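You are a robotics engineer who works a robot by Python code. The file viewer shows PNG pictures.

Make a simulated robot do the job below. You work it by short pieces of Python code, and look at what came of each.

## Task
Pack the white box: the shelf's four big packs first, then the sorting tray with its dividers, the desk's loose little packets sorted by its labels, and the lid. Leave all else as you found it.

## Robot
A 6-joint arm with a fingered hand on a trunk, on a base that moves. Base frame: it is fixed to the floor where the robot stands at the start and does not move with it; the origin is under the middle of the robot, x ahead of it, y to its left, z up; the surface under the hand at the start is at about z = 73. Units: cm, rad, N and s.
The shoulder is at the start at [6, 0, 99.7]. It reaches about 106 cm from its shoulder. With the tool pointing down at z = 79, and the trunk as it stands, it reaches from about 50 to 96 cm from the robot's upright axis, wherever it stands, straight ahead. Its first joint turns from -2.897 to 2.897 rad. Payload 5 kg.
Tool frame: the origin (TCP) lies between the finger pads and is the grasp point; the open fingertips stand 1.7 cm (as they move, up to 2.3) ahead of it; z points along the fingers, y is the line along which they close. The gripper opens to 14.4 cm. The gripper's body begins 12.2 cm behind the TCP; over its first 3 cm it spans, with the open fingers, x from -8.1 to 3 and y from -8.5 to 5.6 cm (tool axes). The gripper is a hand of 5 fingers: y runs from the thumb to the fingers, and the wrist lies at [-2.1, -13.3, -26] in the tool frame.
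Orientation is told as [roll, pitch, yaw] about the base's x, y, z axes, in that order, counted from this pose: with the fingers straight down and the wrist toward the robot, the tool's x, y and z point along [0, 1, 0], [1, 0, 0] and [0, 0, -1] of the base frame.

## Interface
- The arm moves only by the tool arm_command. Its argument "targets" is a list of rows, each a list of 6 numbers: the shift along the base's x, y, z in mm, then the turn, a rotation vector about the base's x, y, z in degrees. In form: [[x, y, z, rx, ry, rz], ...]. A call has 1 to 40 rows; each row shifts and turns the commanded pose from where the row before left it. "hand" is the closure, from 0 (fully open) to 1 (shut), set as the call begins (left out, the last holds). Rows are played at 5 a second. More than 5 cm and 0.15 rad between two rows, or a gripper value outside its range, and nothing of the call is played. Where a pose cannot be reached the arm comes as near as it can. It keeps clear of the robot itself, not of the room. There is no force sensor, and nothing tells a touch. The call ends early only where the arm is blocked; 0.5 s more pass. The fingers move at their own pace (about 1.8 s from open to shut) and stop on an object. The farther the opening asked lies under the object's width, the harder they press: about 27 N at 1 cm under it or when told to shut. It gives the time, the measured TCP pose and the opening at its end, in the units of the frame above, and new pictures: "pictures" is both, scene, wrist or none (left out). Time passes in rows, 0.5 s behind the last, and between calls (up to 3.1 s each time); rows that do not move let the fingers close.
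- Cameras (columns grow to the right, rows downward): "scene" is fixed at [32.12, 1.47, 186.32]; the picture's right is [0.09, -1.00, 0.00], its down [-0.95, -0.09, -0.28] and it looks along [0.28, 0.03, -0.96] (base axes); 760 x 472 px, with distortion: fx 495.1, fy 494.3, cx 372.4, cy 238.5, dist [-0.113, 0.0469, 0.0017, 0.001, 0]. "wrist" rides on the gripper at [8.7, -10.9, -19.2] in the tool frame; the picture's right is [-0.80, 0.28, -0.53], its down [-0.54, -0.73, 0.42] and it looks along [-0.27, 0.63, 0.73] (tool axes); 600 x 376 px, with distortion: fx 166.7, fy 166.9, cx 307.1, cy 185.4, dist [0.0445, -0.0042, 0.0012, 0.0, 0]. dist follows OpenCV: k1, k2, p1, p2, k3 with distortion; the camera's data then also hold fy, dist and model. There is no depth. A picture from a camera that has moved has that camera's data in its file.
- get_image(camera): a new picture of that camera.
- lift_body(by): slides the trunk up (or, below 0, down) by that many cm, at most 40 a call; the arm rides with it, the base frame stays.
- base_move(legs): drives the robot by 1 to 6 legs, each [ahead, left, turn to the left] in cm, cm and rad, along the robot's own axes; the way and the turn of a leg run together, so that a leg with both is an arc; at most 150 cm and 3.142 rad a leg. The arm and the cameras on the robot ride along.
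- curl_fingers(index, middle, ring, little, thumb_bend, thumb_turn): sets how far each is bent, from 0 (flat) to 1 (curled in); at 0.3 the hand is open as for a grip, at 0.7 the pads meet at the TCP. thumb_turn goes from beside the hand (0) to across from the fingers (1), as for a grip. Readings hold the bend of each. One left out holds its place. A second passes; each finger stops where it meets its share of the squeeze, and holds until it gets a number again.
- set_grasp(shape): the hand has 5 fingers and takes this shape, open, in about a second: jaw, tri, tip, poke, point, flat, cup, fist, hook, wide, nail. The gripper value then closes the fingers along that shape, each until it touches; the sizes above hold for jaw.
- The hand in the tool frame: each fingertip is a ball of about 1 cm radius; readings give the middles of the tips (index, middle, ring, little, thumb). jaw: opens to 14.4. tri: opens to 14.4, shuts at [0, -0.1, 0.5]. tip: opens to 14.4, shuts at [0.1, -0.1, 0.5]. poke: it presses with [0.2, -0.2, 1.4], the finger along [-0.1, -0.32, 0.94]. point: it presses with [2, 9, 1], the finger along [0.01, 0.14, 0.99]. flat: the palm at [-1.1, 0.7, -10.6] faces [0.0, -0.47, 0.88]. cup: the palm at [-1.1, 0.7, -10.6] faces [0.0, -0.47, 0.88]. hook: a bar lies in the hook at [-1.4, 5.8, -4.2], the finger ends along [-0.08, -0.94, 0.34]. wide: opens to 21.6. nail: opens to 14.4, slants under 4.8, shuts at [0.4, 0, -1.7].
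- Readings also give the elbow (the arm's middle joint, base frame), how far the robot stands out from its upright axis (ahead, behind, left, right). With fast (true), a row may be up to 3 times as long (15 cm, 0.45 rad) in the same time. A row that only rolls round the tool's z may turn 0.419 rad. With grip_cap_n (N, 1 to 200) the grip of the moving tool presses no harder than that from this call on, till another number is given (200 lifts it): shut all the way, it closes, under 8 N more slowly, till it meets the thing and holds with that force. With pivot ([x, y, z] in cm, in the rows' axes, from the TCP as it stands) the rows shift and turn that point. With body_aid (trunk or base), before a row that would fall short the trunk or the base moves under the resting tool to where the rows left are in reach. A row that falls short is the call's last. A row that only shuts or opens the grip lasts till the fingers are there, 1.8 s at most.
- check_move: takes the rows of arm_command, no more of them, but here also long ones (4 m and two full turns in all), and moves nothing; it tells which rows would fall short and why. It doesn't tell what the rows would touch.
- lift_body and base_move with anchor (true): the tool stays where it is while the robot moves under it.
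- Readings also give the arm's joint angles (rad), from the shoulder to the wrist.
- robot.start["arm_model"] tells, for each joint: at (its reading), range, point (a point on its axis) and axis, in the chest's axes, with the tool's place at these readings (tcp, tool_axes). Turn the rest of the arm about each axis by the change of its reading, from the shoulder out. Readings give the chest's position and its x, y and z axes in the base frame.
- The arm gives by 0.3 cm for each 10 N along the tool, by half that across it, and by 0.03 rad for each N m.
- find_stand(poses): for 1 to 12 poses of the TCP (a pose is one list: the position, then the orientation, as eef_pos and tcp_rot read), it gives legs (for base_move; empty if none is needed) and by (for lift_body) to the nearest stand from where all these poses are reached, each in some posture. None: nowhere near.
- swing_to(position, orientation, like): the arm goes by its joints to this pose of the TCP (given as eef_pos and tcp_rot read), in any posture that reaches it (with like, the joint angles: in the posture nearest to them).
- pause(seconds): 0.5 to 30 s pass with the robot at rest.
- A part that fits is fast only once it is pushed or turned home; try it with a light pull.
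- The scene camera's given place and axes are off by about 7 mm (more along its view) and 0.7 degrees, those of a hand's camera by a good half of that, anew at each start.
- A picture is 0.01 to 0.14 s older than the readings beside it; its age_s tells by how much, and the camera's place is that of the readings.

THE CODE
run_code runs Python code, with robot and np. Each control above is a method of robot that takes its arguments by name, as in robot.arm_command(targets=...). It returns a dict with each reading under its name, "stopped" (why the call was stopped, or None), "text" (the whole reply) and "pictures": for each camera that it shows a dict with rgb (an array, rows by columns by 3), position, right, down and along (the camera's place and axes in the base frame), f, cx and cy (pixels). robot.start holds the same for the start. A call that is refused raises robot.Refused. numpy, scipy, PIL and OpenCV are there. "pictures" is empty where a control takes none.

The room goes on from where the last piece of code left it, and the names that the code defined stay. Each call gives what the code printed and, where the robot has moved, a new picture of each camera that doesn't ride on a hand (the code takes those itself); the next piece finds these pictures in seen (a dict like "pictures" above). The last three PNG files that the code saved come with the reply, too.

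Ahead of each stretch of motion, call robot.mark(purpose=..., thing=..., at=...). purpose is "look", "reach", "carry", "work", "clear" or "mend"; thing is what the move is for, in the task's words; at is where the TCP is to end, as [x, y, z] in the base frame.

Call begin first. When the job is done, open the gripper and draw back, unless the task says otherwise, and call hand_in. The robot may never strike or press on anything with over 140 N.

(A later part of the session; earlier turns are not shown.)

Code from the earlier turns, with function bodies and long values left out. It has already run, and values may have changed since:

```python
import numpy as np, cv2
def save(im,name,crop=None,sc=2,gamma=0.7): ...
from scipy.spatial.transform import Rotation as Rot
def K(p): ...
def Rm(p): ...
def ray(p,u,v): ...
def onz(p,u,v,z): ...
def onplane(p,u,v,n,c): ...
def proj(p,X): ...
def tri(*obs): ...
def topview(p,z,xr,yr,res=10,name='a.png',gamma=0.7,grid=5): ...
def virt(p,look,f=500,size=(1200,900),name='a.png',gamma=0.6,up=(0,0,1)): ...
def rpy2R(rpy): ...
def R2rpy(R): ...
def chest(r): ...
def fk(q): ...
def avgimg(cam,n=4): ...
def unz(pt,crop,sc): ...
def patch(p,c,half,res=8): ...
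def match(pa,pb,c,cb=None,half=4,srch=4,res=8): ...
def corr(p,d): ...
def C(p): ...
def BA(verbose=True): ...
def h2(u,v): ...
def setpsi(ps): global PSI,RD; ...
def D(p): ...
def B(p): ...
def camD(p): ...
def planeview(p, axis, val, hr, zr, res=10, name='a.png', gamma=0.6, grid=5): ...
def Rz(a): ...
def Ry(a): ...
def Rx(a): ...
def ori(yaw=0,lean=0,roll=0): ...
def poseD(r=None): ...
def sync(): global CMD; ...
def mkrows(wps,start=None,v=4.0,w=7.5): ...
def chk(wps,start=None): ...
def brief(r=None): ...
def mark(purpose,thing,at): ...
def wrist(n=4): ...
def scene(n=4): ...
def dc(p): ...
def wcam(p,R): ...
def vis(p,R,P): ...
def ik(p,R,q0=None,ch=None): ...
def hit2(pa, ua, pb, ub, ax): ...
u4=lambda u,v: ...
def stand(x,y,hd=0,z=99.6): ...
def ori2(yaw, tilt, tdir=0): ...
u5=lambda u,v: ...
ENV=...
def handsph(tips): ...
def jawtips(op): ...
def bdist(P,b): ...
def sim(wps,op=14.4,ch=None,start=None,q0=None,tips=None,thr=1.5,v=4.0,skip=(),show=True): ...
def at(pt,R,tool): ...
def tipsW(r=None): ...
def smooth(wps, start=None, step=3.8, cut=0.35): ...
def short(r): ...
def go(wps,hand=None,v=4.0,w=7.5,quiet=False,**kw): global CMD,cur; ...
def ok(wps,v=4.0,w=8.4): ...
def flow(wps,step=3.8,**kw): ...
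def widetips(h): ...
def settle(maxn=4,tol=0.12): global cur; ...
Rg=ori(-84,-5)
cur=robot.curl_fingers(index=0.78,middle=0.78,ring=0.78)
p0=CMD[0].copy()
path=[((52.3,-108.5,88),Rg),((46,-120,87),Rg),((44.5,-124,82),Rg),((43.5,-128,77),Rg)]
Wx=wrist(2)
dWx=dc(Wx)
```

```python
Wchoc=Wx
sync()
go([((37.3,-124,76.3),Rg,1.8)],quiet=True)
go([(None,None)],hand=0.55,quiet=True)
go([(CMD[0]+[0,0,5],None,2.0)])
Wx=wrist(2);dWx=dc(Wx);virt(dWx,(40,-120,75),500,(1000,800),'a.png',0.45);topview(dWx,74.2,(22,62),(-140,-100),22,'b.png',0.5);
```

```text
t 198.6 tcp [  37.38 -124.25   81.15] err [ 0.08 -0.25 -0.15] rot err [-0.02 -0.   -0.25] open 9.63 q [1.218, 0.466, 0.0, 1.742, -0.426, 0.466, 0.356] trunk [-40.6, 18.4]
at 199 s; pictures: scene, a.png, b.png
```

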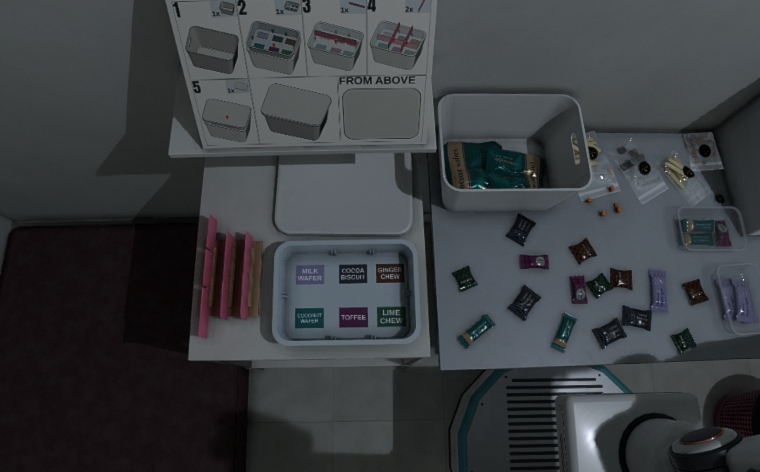

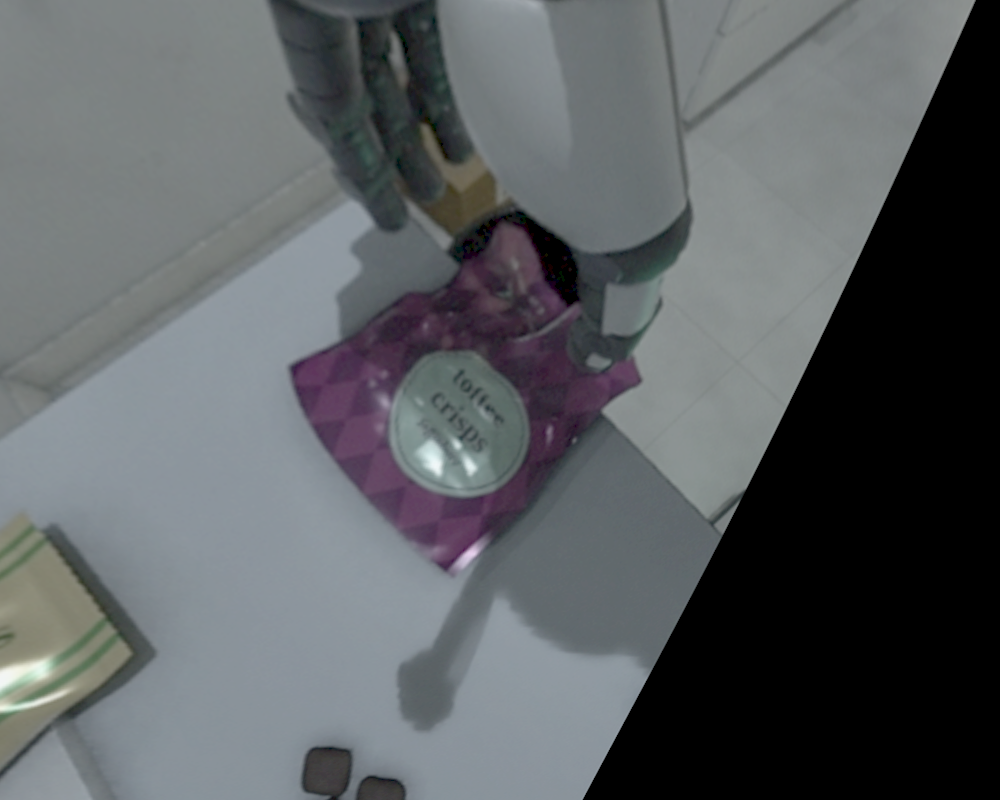

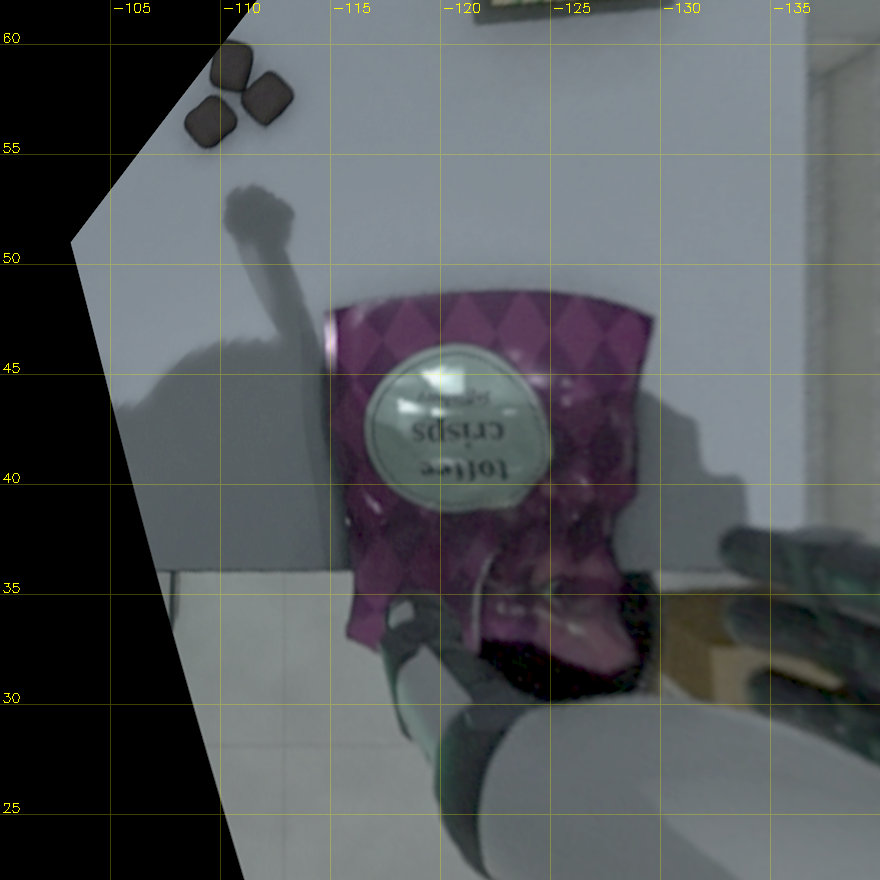

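```python
sync()
ENV['desk']=(36.0,96,-137.5,-18.5,69,73)
tipsT=[[0.9,1.7,0.55],[-1.55,1.7,0.55],[-3.9,1.7,0],[-6.1,1.9,-1.75],[0,-8.2,0.3]]
Rg=ori(-3,50);F=[-0.35,1.7,0.55]
path=[((34,-122,86),ori(-55,10)),at((30,-121.5,84),ori(-20,38),F),at((33,-121.7,79.5),Rg,F)]
nx=[at((39.9,-121.8,78.5),Rg,F),at((39.9,-121.8,75.3),Rg,F),at((36.4,-121.8,75.2),Rg,F)]
st,q=sim(path+nx,tips=tipsT,thr=2.5);print(ok(smooth(path)+nx))
carryB=[(nx[-1][0]+[-1.5,0,3],Rg),(nx[-1][0]+[0,1,12],ori(-3,45)),((47,-106,90),ori(-3,28)),((56,-86,94),ori(0,15)),((67,-68,100),ori(0,12)),((77,-48,103),ori(0,10)),((82,-31,101),ori(0,6))]
sim(carryB,op=1,start=st,q0=q,thr=2.5);print(ok(smooth(path)+nx+carryB))
```

```text
0 [  34. -122.   86.] err 0.0 dq 0.57 min|q6| 0.27 [ 1.43  0.28  0.    1.99  1.15  0.43 -1.7 ] {}
1 [  28.54 -120.6    83.39] err 0.0 dq 0.36 min|q6| 0.61 [ 1.8   0.66  0.    1.8   1.01  1.56 -2.9 ] {}
2 [  31.51 -121.27   78.55] err 2.3 dq 0.18 min|q6| 1.71 [ 1.76  1.04  0.    1.36  0.74  1.97 -3.  ] {}
3 [  38.41 -121.37   77.55] err 2.1 dq 0.07 min|q6| 1.87 [ 1.65  1.04  0.    1.4   0.87  1.87 -3.  ] {'desk': (1.6, 'ttip')}
4 [  38.41 -121.37   74.35] err 2.3 dq 0.07 min|q6| 1.86 [ 1.65  1.12  0.    1.34  0.87  1.86 -3.  ] {'desk': (1.3, 'tip0')}
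5 [  34.91 -121.37   74.25] err 2.7 dq 0.07 min|q6| 1.91 [ 1.7   1.13  0.    1.31  0.81  1.91 -3.  ] {'desk': (1.2, 'tip0')}
would fall short: row 13, 14, 18 (row 13: joint 6 at its end (1 is at the shoulder); short by 0.7 cm and 0.052 rad; another posture of the arm reaches the last pose; with body_aid the robot looks for a place from which the rows are in reach)
fingertips at the last pose, as now bent (base frame): [[52.6, -115.6, 78.4], [52.7, -118.1, 78.3], [52.4, -120.4, 78.8], [51.4, -122.6, 80.2], [44.9, -117.0, 69.4]]
False
0 [  33.41 -121.37   77.25] err 2.3 dq 0.06 min|q6| 1.94 [ 1.73  1.06  0.    1.35  0.78  1.94 -3.  ] {}
1 [  34.91 -120.37   86.25] err 1.4 dq 0.09 min|q6| 1.88 [ 1.71  0.81  0.    1.54  0.79  1.88 -2.96] {}
2 [  47. -106.   90.] err 0.0 dq 0.14 min|q6| 1.34 [ 1.41  0.28  0.    2.06  0.99  1.34 -2.64] {}
3 [ 56. -86.  94.] err 0.0 dq 0.16 min|q6| 0.87 [ 0.9  -0.2   0.    2.36  0.96  0.87 -1.99] {}
4 [ 67. -68. 100.] err 0.0 dq 0.26 min|q6| 0.45 [ 0.23 -0.29  0.    2.25  0.42  0.45 -0.79] {}
5 [ 77. -48. 103.] err 0.0 dq 0.28 min|q6| 0.42 [-0.29  0.    0.    1.88 -0.56  0.57  0.4 ] {}
6 [ 82. -31. 101.] err 0.0 dq 0.11 min|q6| 0.62 [-0.55  0.36  0.    1.45 -0.76  0.85  0.6 ] {}
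would fall short: row 7, 8, 9, 10 (row 7: joint 6 at its end (1 is at the shoulder); short by 2.6 cm and 0.175 rad; another posture of the arm reaches the last pose; with body_aid the robot looks for a place from which the rows are in reach)
fingertips at the last pose, as now bent (base frame): [[90.8, -20.0, 101.0], [91.0, -22.5, 101.0], [91.3, -24.8, 101.6], [91.6, -26.9, 103.4], [79.1, -22.3, 99.9]]
False
at 199 s; pictures: scene
```

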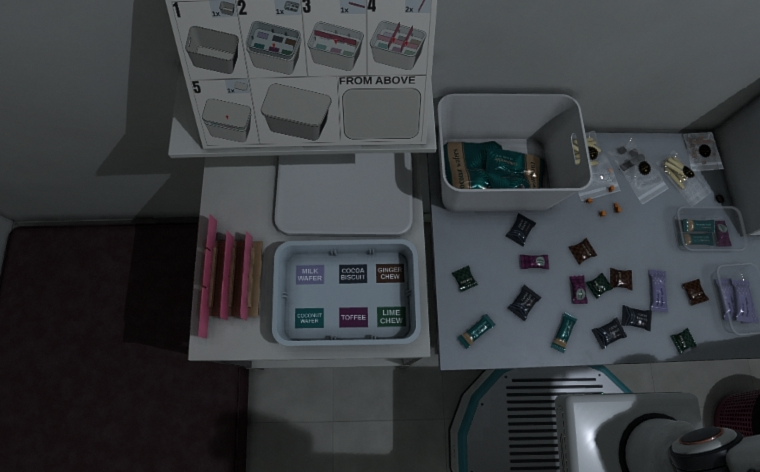

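```python
cp,cR=chest(cur)
for dz in(0,-7):
  for yaw in(-5,-15,-25):
    for lean in(42,48):
        p,R=at((36.4,-121.8,75.2),ori(yaw,lean),F);q,e,_=ik(p,R,[1.7,1,0,1.4,0.9,1.8,-2.9],(cp+[0,0,dz],cR));print(dz,yaw,lean,round(e,1),q)
```

```text
0 -5 42 0.5 [ 1.7   1.01  0.    1.46  0.85  1.75 -3.  ]
0 -5 48 2.2 [ 1.7   1.08  0.    1.39  0.85  1.84 -3.  ]
0 -15 42 1.2 [ 1.7   0.92  0.    1.65  1.06  1.6  -3.  ]
0 -15 48 3.0 [ 1.7   0.98  0.    1.58  1.04  1.69 -3.  ]
0 -25 42 2.2 [ 1.68  0.83  0.    1.81  1.27  1.46 -3.  ]
0 -25 48 4.2 [ 1.69  0.89  0.    1.75  1.24  1.55 -3.  ]
-7 -5 42 0.0 [ 1.7   0.87  0.    1.53  0.84  1.78 -2.95]
-7 -5 48 0.9 [ 1.71  0.93  0.    1.49  0.84  1.87 -3.  ]
-7 -15 42 0.0 [ 1.7   0.77  0.    1.73  1.05  1.62 -2.97]
-7 -15 48 1.4 [ 1.71  0.82  0.    1.69  1.05  1.71 -3.  ]
-7 -25 42 0.3 [ 1.69  0.68  0.    1.91  1.28  1.48 -3.  ]
-7 -25 48 2.3 [ 1.7   0.73  0.    1.86  1.26  1.57 -3.  ]
at 199 s; pictures: none, as the robot has not moved
```

```python
AX=np.array([0,0.602,0.7985])
for rl in(-14,14):
  for yaw in(0,8):
    R=ori(yaw,47)@Rot.from_rotvec(AX*np.radians(rl)).as_matrix()
    p,R=at((36.4,-121.8,75.2),R,F);q,e,_=ik(p,R,[1.7,1,0,1.4,0.9,1.8,-2.9]);print(rl,yaw,round(e,1),q);print(np.array(tipsT)@R.T+p,R[:,1])
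```

```text
-14 0 6.8 [ 1.66  1.1   0.    1.23  0.73  1.84 -3.  ]
[[  36.37 -120.59   74.9 ]
 [  36.43 -122.96   75.49]
 [  36.09 -125.16   76.42]
 [  34.99 -127.01   78.25]
 [  29.48 -123.34   68.27]] [0.68 0.19 0.71]
-14 8 6.9 [ 1.65  1.24  0.    0.98  0.59  2.01 -3.  ]
[[  36.2  -120.6    74.9 ]
 [  36.59 -122.95   75.49]
 [  36.56 -125.18   76.42]
 [  35.73 -127.15   78.25]
 [  29.76 -124.28   68.27]] [0.65 0.29 0.71]
14 0 0.0 [ 1.7   1.16  0.    1.28  0.75  1.94 -2.83]
[[  36.43 -120.59   75.5 ]
 [  36.37 -122.96   74.91]
 [  35.91 -125.32   74.71]
 [  34.7  -127.75   75.49]
 [  29.5  -119.58   68.44]] [ 0.68 -0.19  0.71]
14 8 0.0 [ 1.68  1.26  0.    1.06  0.59  2.1  -2.82]
[[  36.26 -120.59   75.5 ]
 [  36.53 -122.96   74.91]
 [  36.4  -125.36   74.71]
 [  35.55 -127.93   75.49]
 [  29.26 -120.57   68.44]] [ 0.7  -0.1   0.71]
at 199 s; pictures: none, as the robot has not moved
```

```python
def rollh(R,a): return R@Rot.from_rotvec(AX*np.radians(a)).as_matrix()
Rg=rollh(ori(7,47),12)
path=[((34,-122,86),rollh(ori(-52,10),4)),at((30,-121.5,84),rollh(ori(-14,36),10),F),at((32,-121.5,80),Rg,F)]
nx=[at((39.9,-121.4,78.7),Rg,F),at((39.9,-121.4,75.4),Rg,F),at((36.5,-121.4,75.35),Rg,F)]
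st,q=sim(path+nx,tips=tipsT,thr=2.5);print(ok(smooth(path)+nx))
carryB=[(nx[-1][0]+[-1.2,0,3],Rg),(nx[-1][0]+[1,1,12],rollh(ori(4,42),10)),((47,-106,90),rollh(ori(0,28),4)),((56,-86,94),ori(0,15)),((67,-68,100),ori(0,12)),((77,-48,103),ori(0,10)),((82,-31,101),ori(0,6))]
sim(carryB,op=1,start=st,q0=q,thr=2.5);assert ok(smooth(path)+nx+carryB)
mark('mend',"big pack (toffee): pinch it at the desk's edge",nx[-1][0])
flow(path,hand=0.93)
cur=robot.curl_fingers(thumb_bend=0.28);print(cur['fingertips']);print(tipsW())
Wx=wrist(2);dWx=dc(Wx);virt(dWx,(36,-121,75),600,(1000,800),'a.png',0.45);
```

```text
0 [  34. -122.   86.] err 0.0 dq 0.57 min|q6| 0.29 [ 1.45  0.29  0.    1.97  1.12  0.5  -1.69] {}
1 [  28.5  -120.59   83.52] err 0.0 dq 0.28 min|q6| 0.68 [ 1.8   0.72  0.    1.66  0.87  1.63 -2.68] {}
2 [  30.39 -121.14   79.23] err 0.0 dq 0.16 min|q6| 1.75 [ 1.75  1.15  0.    1.13  0.51  2.17 -2.88] {}
3 [  38.29 -121.04   77.93] err 0.0 dq 0.05 min|q6| 2.03 [ 1.63  1.14  0.    1.19  0.67  2.03 -2.82] {'desk': (2.2, 'ttip')}
4 [  38.29 -121.04   74.63] err 0.0 dq 0.07 min|q6| 2.02 [ 1.63  1.21  0.    1.15  0.68  2.02 -2.84] {'desk': (1.0, 'tip2')}
5 [  34.89 -121.04   74.58] err 0.0 dq 0.07 min|q6| 2.07 [ 1.69  1.22  0.    1.12  0.61  2.07 -2.87] {'desk': (1.0, 'tip2')}
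True
0 [  33.69 -121.04   77.58] err 0.0 dq 0.06 min|q6| 2.10 [ 1.7   1.16  0.    1.15  0.58  2.1  -2.86] {}
1 [  35.89 -120.04   86.58] err 0.0 dq 0.10 min|q6| 1.95 [ 1.67  0.87  0.    1.39  0.67  1.95 -2.74] {}
2 [  47. -106.   90.] err 0.0 dq 0.16 min|q6| 1.40 [ 1.41  0.32  0.    2.01  0.93  1.4  -2.58] {}
3 [ 56. -86.  94.] err 0.0 dq 0.16 min|q6| 0.87 [ 0.9  -0.2   0.    2.36  0.96  0.87 -1.99] {}
4 [ 67. -68. 100.] err 0.0 dq 0.26 min|q6| 0.45 [ 0.23 -0.29  0.    2.25  0.42  0.45 -0.79] {}
5 [ 77. -48. 103.] err 0.0 dq 0.28 min|q6| 0.42 [-0.29  0.    0.    1.88 -0.56  0.57  0.4 ] {}
6 [ 82. -31. 101.] err 0.0 dq 0.11 min|q6| 0.62 [-0.55  0.36  0.    1.45 -0.76  0.85  0.6 ] {}
t 203.0 tcp [  30.18 -121.06   79.42] err [-0.21  0.07  0.19] rot err [-0.23 -0.31  0.08] open 1.48 q [1.752, 1.143, 0.0, 1.141, 0.508, 2.18, -2.889] trunk [-40.6, 18.4]  
[[0.91, 1.86, 0.55], [-1.67, 1.85, 0.65], [-3.84, 1.84, 0.12], [-6.1, 2.11, -1.66], [-1.03, -8.21, 0.18]]
[[  31.79 -120.27   80.56]
 [  32.1  -122.76   79.95]
 [  31.93 -124.98   79.85]
 [  31.06 -127.58   80.77]
 [  24.72 -121.4    73.21]]
at 204 s; pictures: scene, a.png
```

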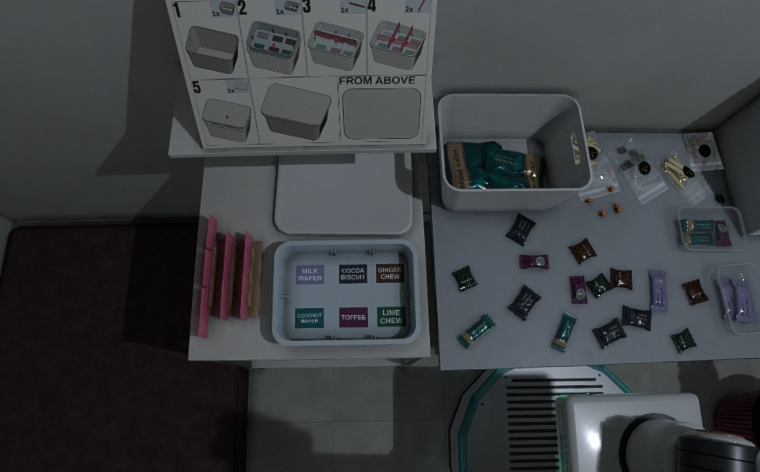

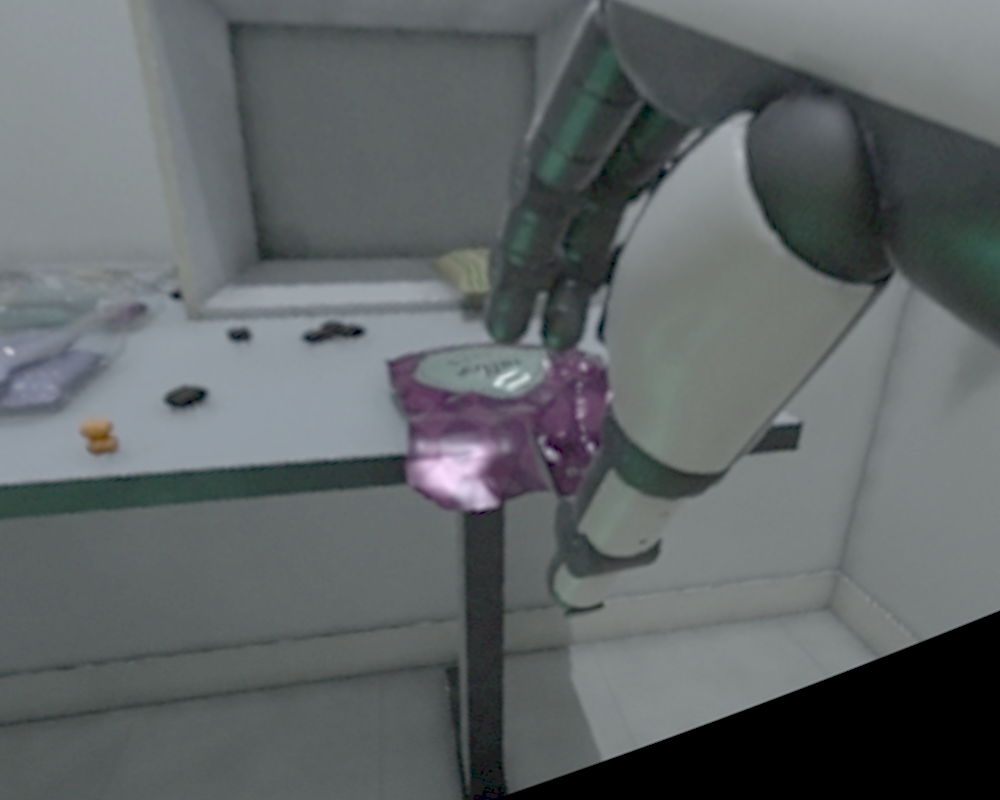

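```python
sync()
go([(*at((37.5,-121.2,79),Rg,F),2.0),(*at((39.9,-121.2,75.35),Rg,F),1.3),(*at((36.6,-121.2,75.3),Rg,F),1.0)]);print(tipsW())
Wx=wrist(1);dWx=dc(Wx);virt(dWx,(36,-121,75),700,(1000,800),'b.png',0.45);
go([(None,None)],hand=1.0,grip_cap_n=25);print(cur['fingertips'])
```

```text
t 206.8 tcp [  35.23 -120.95   74.56] err [ 0.23 -0.11  0.03] rot err [-0.14 -0.2  -0.01] open 8.85 q [1.682, 1.216, 0.0, 1.14, 0.616, 2.068, -2.88] trunk [-40.6, 18.4]  
[[  36.82 -120.09   75.71]
 [  37.06 -122.45   75.2 ]
 [  36.97 -124.89   75.11]
 [  36.1  -127.41   75.93]
 [  29.68 -121.38   68.22]]
t 208.5 tcp [  35.17 -120.88   74.7 ] err [ 0.18 -0.04  0.17] rot err [-0.41 -0.52 -0.03] open 5.23 q [1.682, 1.216, 0.0, 1.138, 0.616, 2.075, -2.883] trunk [-40.6, 18.4]  
[[0.91, 0.2, 0.49], [-1.59, 0.72, 0.67], [-3.87, 0.83, 0.09], [-6.0, 0.58, -1.71], [-0.07, -7.03, 0.54]]
at 208 s; pictures: scene, b.png
```

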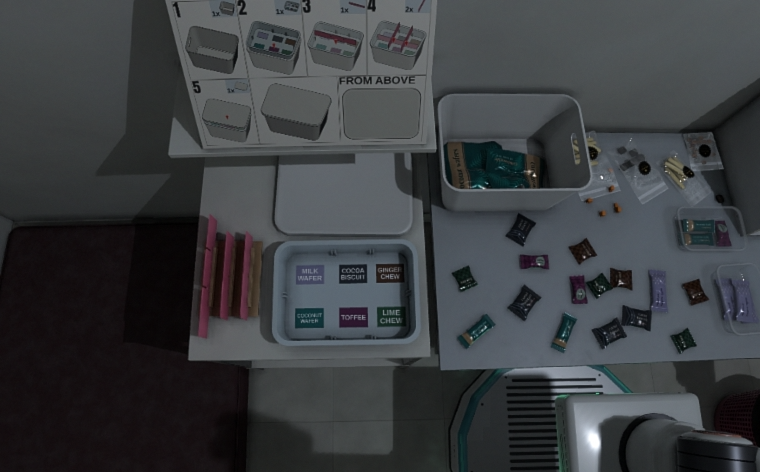

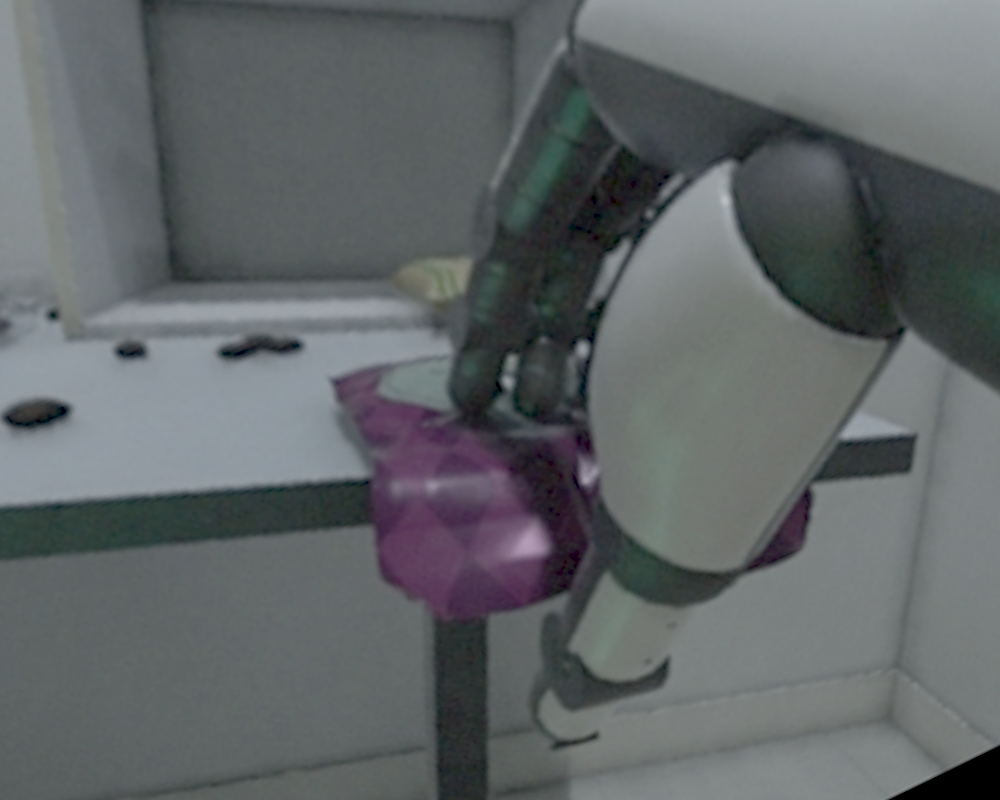

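```python
Wx=wrist(3);dWx=dc(Wx);virt(dWx,(36,-121,75),800,(1000,800),'a.png',0.45);
```

```text
at 210 s; pictures: a.png
```

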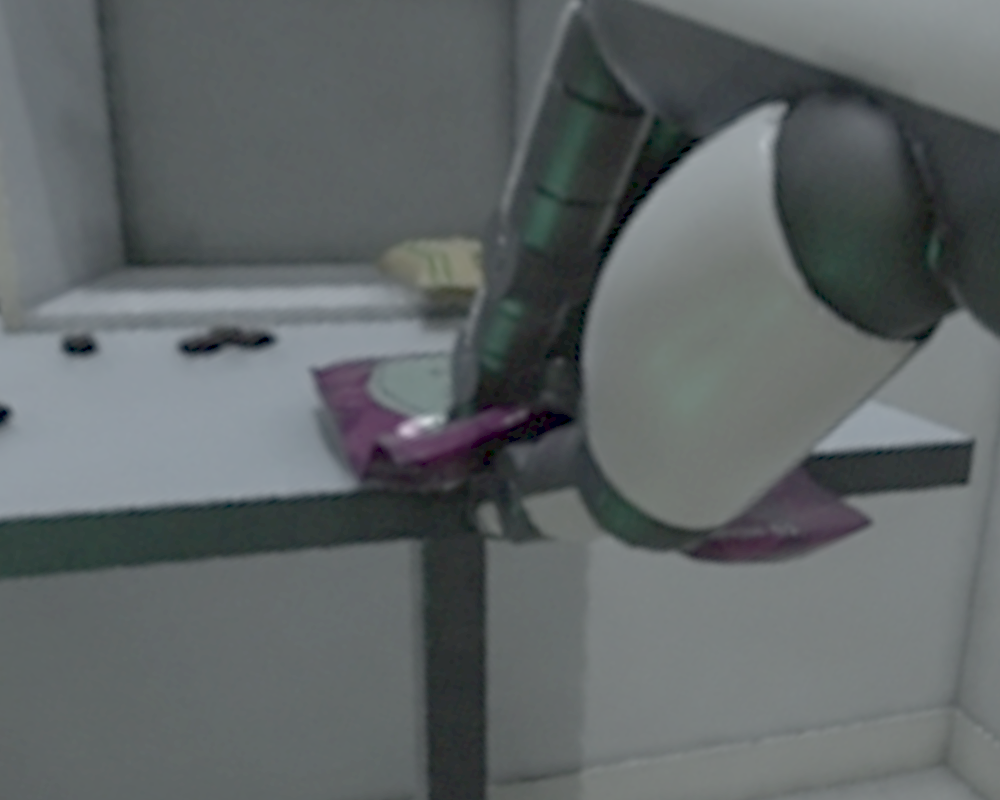

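```python
mark('carry',"big pack (toffee) into the white box",(82,-30,81))
sync();p0=CMD[0].copy()
go([(p0+[-0.4,0,2],None,0.6),(p0+[2,0.5,7],None,1.5),(p0+[7,2,12],rollh(ori(4,40),9),2.5)]);print(cur['fingertips'])
Wx=wrist(1);dWx=dc(Wx);virt(dWx,CMD[0]+[2,0,-2],600,(1000,800),'a.png',0.45);
```

```text
t 213.0 tcp [  42.11 -118.95   86.27] err [-0.07 -0.07 -0.43] rot err [0.35 0.47 0.06] open 0.0 q [1.564, 0.81, 0.0, 1.468, 0.773, 1.796, -2.676] trunk [-40.6, 18.4]  
[[0.85, 0.59, 0.58], [-1.42, 0.07, 0.46], [-3.78, 0.35, -0.09], [-6.0, 0.58, -1.71], [0.22, -1.53, 0.48]]
at 213 s; pictures: scene, a.png
```

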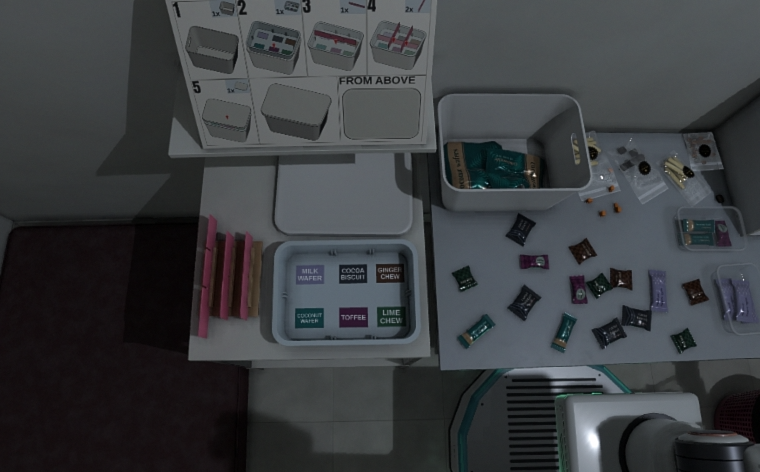

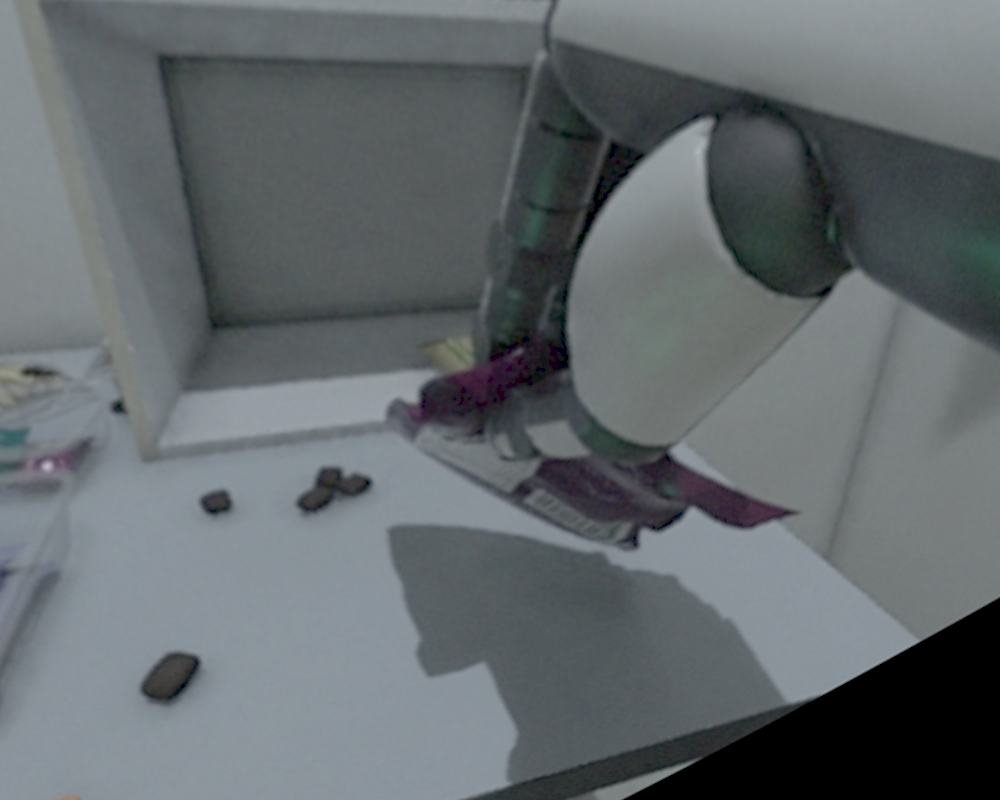

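```python
Wsw=Wx
sync()
path=[((49,-104,91),rollh(ori(0,30),4)),((56,-86,94),ori(0,20)),((67,-68,100),ori(0,15)),((77,-48,103),ori(0,14)),((81,-30.5,101),ori(0,10))]
flow(path,step=3.6);print(cur['fingertips'])
Wx=wrist(1);dWx=dc(Wx);save(Wx['rgb'],'a.png',None,2.2,0.6)
Sx=scene(1);save(Sx['rgb'],'b.png',(400,40,660,280),4)
```

```text
t 222.3 tcp [ 81.04 -30.22 101.07] err [0.04 0.28 0.07] rot err [ 0.23 -0.31  0.07] open 0.0 q [-0.585, 0.302, 0.0, 1.555, -0.883, 0.764, 0.778] trunk [-40.6, 18.4]  
[[0.82, 0.25, 0.46], [-1.45, 0.34, 0.59], [-3.78, 0.35, -0.09], [-6.0, 0.58, -1.71], [-0.44, -1.61, 0.51]]
at 223 s; pictures: scene, a.png, b.png
```

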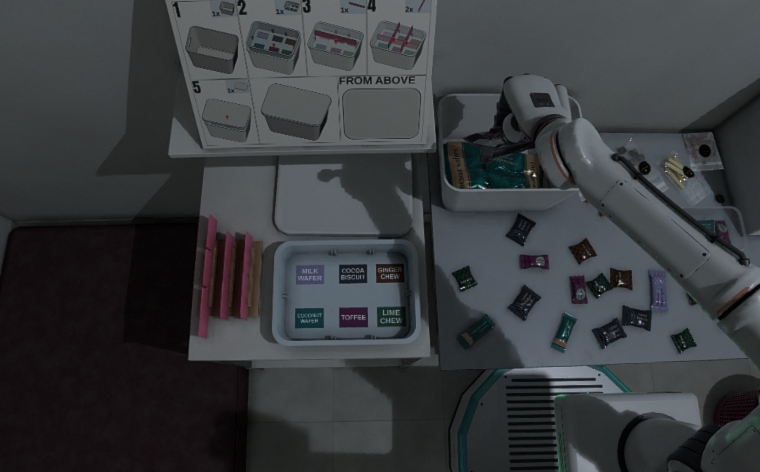

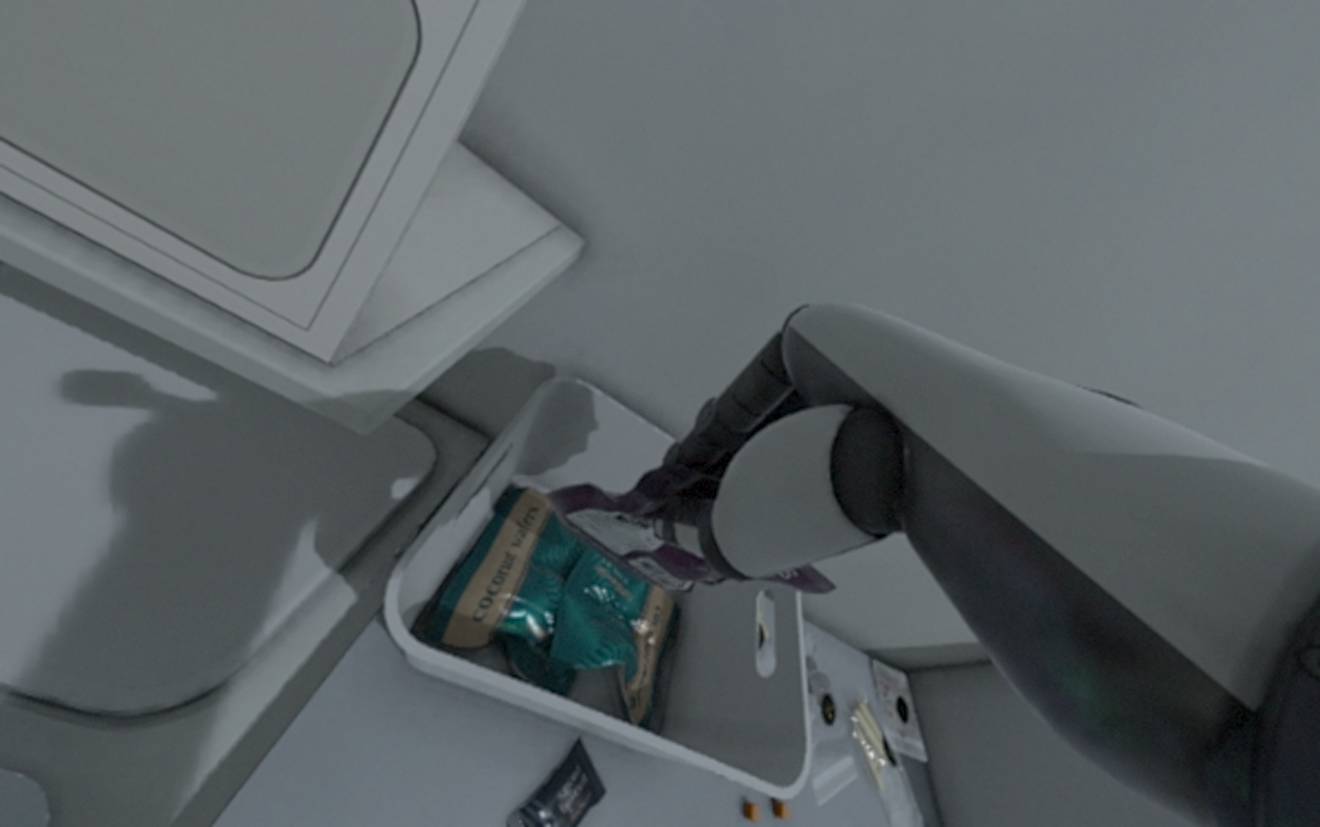

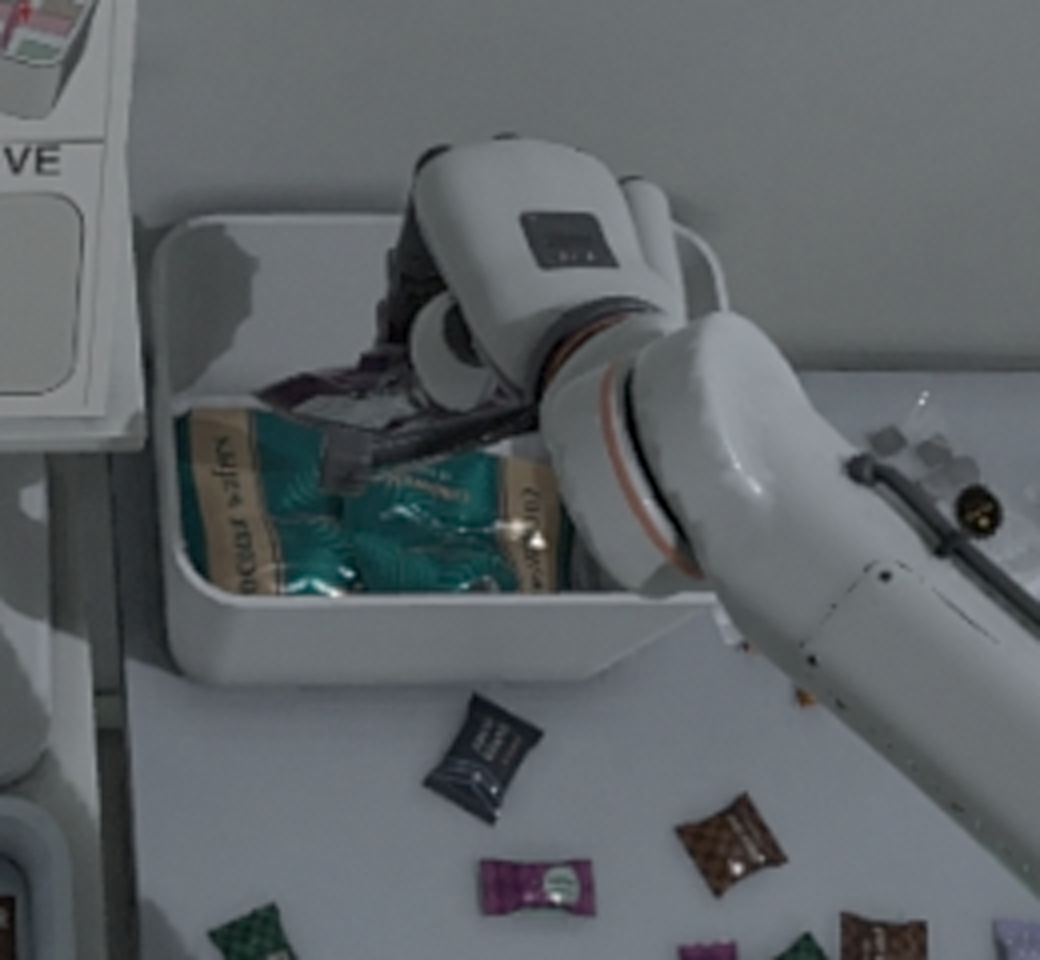

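```python
sync()
path=[((85.5,-30,95),ori(0,14)),((85.5,-30,87),ori(0,14)),((81,-30,80.3),ori(0,8))]
sim(path,op=1,thr=2.5);sim([path[-1]],op=9,start=path[-1],thr=2.5)
flow(path,step=2.5)
mark('clear',"big pack in the white box",(81,-32,98))
go([(None,None)],hand=0.55,quiet=True)
go([((81,-30,85),ori(0,4),1.8),((81,-32,97),ori(0,2))])
Wx=wrist(2);dWx=dc(Wx);virt(dWx,(82,-35,76),600,(900,700),'a.png')
```

```text
0 [ 85.5 -30.   95. ] err 0.0 dq 0.14 min|q6| 0.61 [-0.56  0.43  0.    1.55 -1.07  0.61  1.05] {}
1 [ 85.5 -30.   87. ] err 0.0 dq 0.17 min|q6| 0.51 [-0.56  0.52  0.    1.63 -1.32  0.51  1.38] {}
2 [ 81.  -30.   80.3] err 0.0 dq 0.03 min|q6| 0.48 [-0.58  0.55  0.    1.72 -1.3   0.48  1.44] {'boxF': (1.0, 'tbase')}
0 [ 81.  -30.   80.3] err 0.0 dq 0.66 min|q6| 0.48 [-0.58  0.55  0.    1.72 -1.3   0.48  1.44] {'boxF': (0.9, 'tmid'), 'boxF2': (0.9, 'tip_')}
t 229.1 tcp [ 81.03 -30.07  80.33] err [ 0.03 -0.07  0.03] rot err [-0.28  0.15  0.28] open 0.0 q [-0.578, 0.55, 0.0, 1.721, -1.299, 0.476, 1.429] trunk [-40.6, 18.4]  
t 232.2 tcp [ 81.09 -32.31  97.23] err [ 0.09 -0.31  0.23] rot err [-0.29  0.22  0.14] open 9.44 q [-0.522, 0.377, 0.0, 1.492, -0.691, 0.831, 0.55] trunk [-40.6, 18.4]
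at 232 s; pictures: scene, a.png
```

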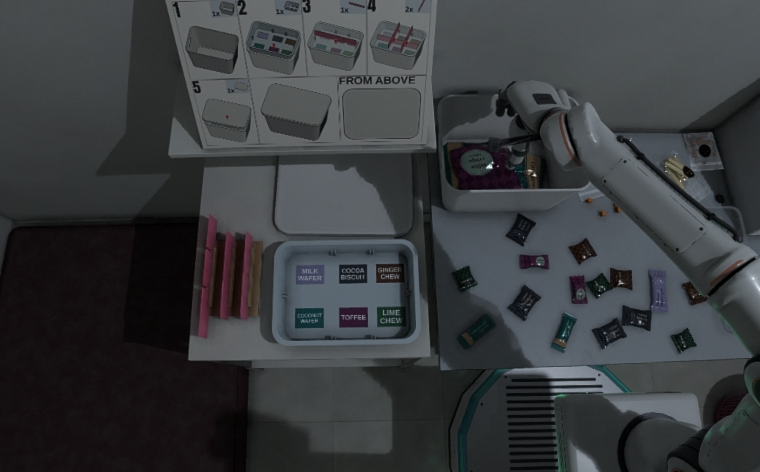

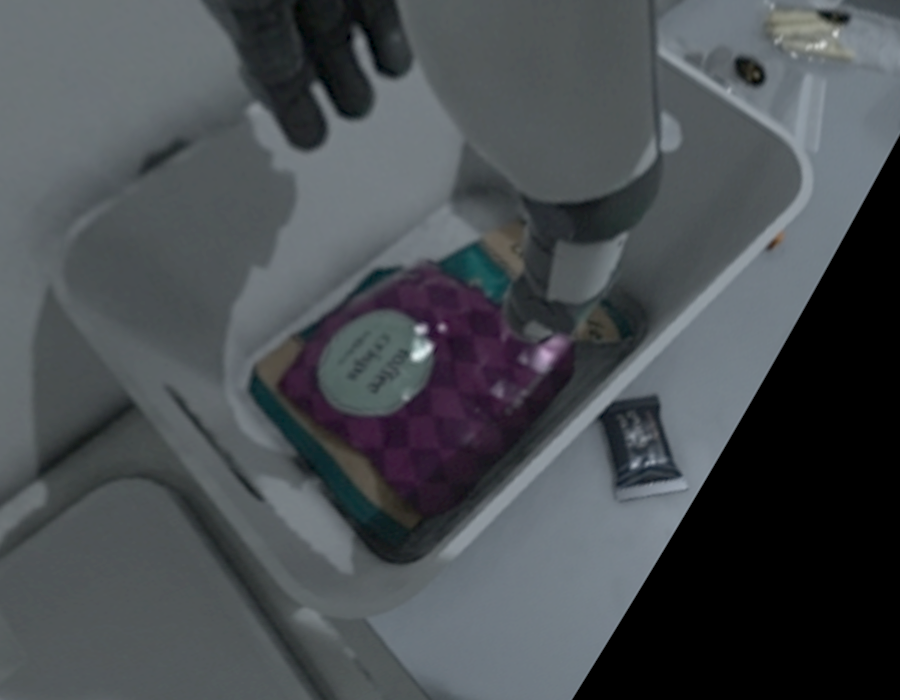

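```python
sync()
def oriT(yaw,lean,tilt): return Ry(-tilt)@ori(yaw,lean)
Rg=oriT(-86,-3,18);gD=(np.array([68.6,-125.3,76.7]),Rg)
print(np.array(widetips(0.62))@Rg.T+gD[0])
path=[((76,-48,99),ori(-5,2)),((64,-72,96),ori(-25,0)),((53,-95,92),oriT(-55,-3,8)),((50,-115,86),oriT(-80,-4,14)),((55,-125.8,80.5),Rg)]
nx=[((63.5,-125.6,78),Rg),gD]
st,q=sim(path+nx,tips=widetips(0.46),thr=2.0);print(ok(smooth(path)+nx))
carryD=[((68,-125.3,78.3),Rg),((57,-124.8,80.5),Rg),((50,-115,88),oriT(-82,-3,16)),((50,-96,95),oriT(-80,0,14)),((60,-76,101),oriT(-80,3,14)),((73,-56,103),oriT(-82,3,14)),((80.5,-41.5,100),oriT(-86,0,12)),((81.3,-41.5,90),oriT(-86,0,5)),((81.5,-41.5,81.5),oriT(-86,0,4))]
sim(carryD,op=8,start=st,q0=q,thr=2.0);print(ok(smooth(path)+nx+carryD))
```

```text
[[  69.99 -130.3    76.3 ]
 [  67.73 -130.46   75.51]
 [  65.34 -130.65   75.31]
 [  62.33 -130.45   77.04]
 [  68.29 -120.05   76.47]]
0 [ 76. -48.  99.] err 0.0 dq 0.08 min|q6| 0.72 [-0.3   0.08  0.    1.84 -0.58  0.72  0.43] {}
1 [ 64. -72.  96.] err 0.0 dq 0.08 min|q6| 0.63 [ 0.17 -0.23  0.    2.21 -0.44  0.63  0.27] {}
2 [ 53. -95.  92.] err 0.0 dq 0.09 min|q6| 0.40 [ 0.78 -0.18  0.    2.3  -0.11  0.4   0.1 ] {}
3 [  50. -115.   86.] err 0.0 dq 0.08 min|q6| 0.30 [ 1.05  0.27  0.    1.95 -0.04  0.31  0.28] {}
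4 [  55.  -125.8   80.5] err 0.0 dq 0.10 min|q6| 0.29 [ 1.07  0.62  0.    1.58 -0.05  0.29  0.41] {}
5 [  63.5 -125.6   78. ] err 0.0 dq 0.13 min|q6| 0.30 [ 0.95  0.77  0.    1.41 -0.33  0.35  0.74] {'sh1': (0.1, 'cam'), 'shR': (1.9, 'dip0')}
6 [  68.6 -125.3   76.7] err 0.0 dq 0.07 min|q6| 0.37 [ 0.88  0.86  0.    1.27 -0.43  0.41  0.86] {'desk': (1.3, 'tip2'), 'shR': (1.7, 'dip2'), 'sh0': (0.1, 'tip2'), 'sh1': (0.6, 'cam')}
True
0 [  68.  -125.3   78.3] err 0.0 dq 0.04 min|q6| 0.42 [ 0.89  0.83  0.    1.29 -0.41  0.42  0.83] {'sh0': (1.3, 'tip1'), 'sh1': (-0.3, 'cam')}
1 [  57.  -124.8   80.5] err 0.0 dq 0.14 min|q6| 0.30 [ 1.03  0.62  0.    1.58 -0.15  0.3   0.53] {'sh1': (-1.1, 'cam')}
2 [  50. -115.   88.] err 0.0 dq 0.11 min|q6| 0.28 [ 1.06  0.23  0.    1.96 -0.04  0.31  0.32] {}
3 [ 50. -96.  95.] err 0.0 dq 0.13 min|q6| 0.31 [ 0.74 -0.3   0.    2.35 -0.66  0.53  0.98] {}
4 [ 60. -76. 101.] err 0.0 dq 0.15 min|q6| 0.62 [-0.01 -0.32  0.    2.23 -1.16  1.19  1.52] {}
5 [ 73. -56. 103.] err 0.0 dq 0.12 min|q6| 1.28 [-0.43  0.16  0.    1.68 -1.28  1.64  1.62] {}
6 [ 80.5 -41.5 100. ] err 0.0 dq 0.15 min|q6| 1.69 [-0.57  0.6   0.    1.1  -1.3   1.94  1.52] {}
7 [ 81.3 -41.5  90. ] err 0.0 dq 0.06 min|q6| 1.89 [-0.54  0.76  0.    1.07 -1.22  1.89  1.53] {'boxR': (0.7, 'dip2')}
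8 [ 81.5 -41.5  81.5] err 0.0 dq 0.05 min|q6| 1.74 [-0.53  0.85  0.    1.13 -1.15  1.74  1.67] {'boxR': (0.5, 'pip2'), 'boxR2': (-0.2, 'dip2'), 'boxF': (1.0, 'body'), 'boxF2': (1.9, 'tip3')}
True
at 233 s; pictures: scene
```

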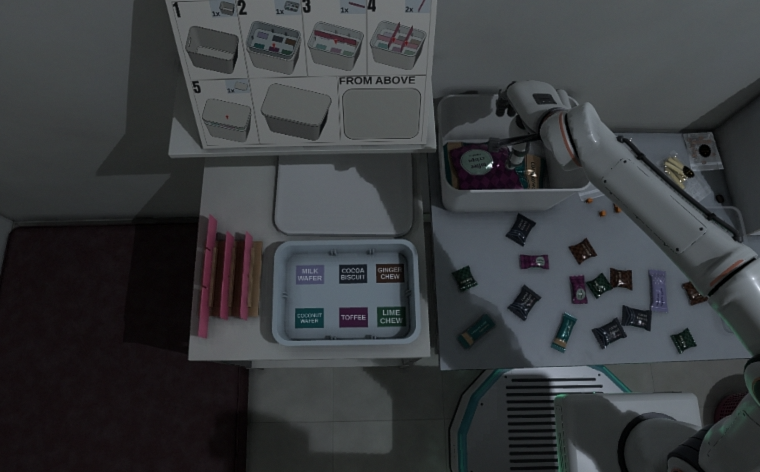

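```python
Rg=oriT(-86,2,18);gD=(np.array([68.4,-125.3,76.5]),Rg)
print(np.array(widetips(0.62))@Rg.T+gD[0])
path=[((76,-48,99),ori(-5,2)),((64,-72,96),ori(-25,0)),((53,-95,92),oriT(-55,-3,8)),((50,-115,85),oriT(-80,-3,14)),((55,-125.6,78.3),Rg)]
nx=[((61,-125.6,76.9),Rg),gD,((67.5,-125.3,77.1),Rg),((60,-125,77.4),Rg),((54,-124,81),Rg)]
st,q=sim(path+nx,tips=widetips(0.46),thr=2.0)
mark('reach',"big pack (banana rolls)",gD[0])
flow(path,hand=0.46)
Wx=wrist(3);dWx=dc(Wx);save(Wx['rgb'],'a.png',None,2.2,0.6);topview(dWx,76.3,(45,85),(-140,-100),22,'b.png',0.5);
```

```text
[[  69.66 -130.35   76.53]
 [  67.4  -130.52   75.73]
 [  65.   -130.66   75.53]
 [  62.   -130.24   77.22]
 [  68.23 -120.08   75.83]]
0 [ 76. -48.  99.] err 0.0 dq 0.08 min|q6| 0.72 [-0.3   0.08  0.    1.84 -0.58  0.72  0.43] {}
1 [ 64. -72.  96.] err 0.0 dq 0.08 min|q6| 0.63 [ 0.17 -0.23  0.    2.21 -0.44  0.63  0.27] {}
2 [ 53. -95.  92.] err 0.0 dq 0.09 min|q6| 0.40 [ 0.78 -0.18  0.    2.3  -0.11  0.4   0.1 ] {}
3 [  50. -115.   85.] err 0.0 dq 0.08 min|q6| 0.25 [ 1.05  0.28  0.    1.97 -0.07  0.25  0.33] {}
4 [  55.  -125.6   78.3] err 0.0 dq 0.25 min|q6| 0.11 [ 1.04  0.63  0.    1.67 -0.59  0.11  1.05] {}
5 [  61.  -125.6   76.9] err 0.0 dq 0.16 min|q6| 0.15 [ 0.96  0.72  0.    1.55 -0.81  0.19  1.29] {}
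6 [  68.4 -125.3   76.5] err 0.0 dq 0.10 min|q6| 0.25 [ 0.86  0.83  0.    1.36 -0.8   0.31  1.29] {'desk': (1.6, 'tip2'), 'sh0': (0.5, 'ttip'), 'shR': (2.0, 'dip1')}
7 [  67.5 -125.3   77.1] err 0.0 dq 0.03 min|q6| 0.31 [ 0.87  0.81  0.    1.39 -0.79  0.31  1.27] {'shR': (2.0, 'dip1'), 'sh0': (1.1, 'ttip'), 'sh1': (1.9, 'cam')}
8 [  60.  -125.    77.4] err 0.0 dq 0.11 min|q6| 0.18 [ 0.97  0.69  0.    1.59 -0.83  0.18  1.31] {'sh1': (1.7, 'cam')}
9 [  54. -124.   81.] err 0.0 dq 0.23 min|q6| 0.14 [ 1.05  0.54  0.    1.74 -0.49  0.14  0.94] {}
t 238.8 tcp [  54.72 -125.59   78.28] err [-0.28  0.01 -0.02] rot err [-0.03  0.28  0.08] open 11.26 q [1.042, 0.621, 0.0, 1.681, -0.634, 0.119, 1.091] trunk [-40.6, 18.4]
at 239 s; pictures: scene, a.png, b.png
```

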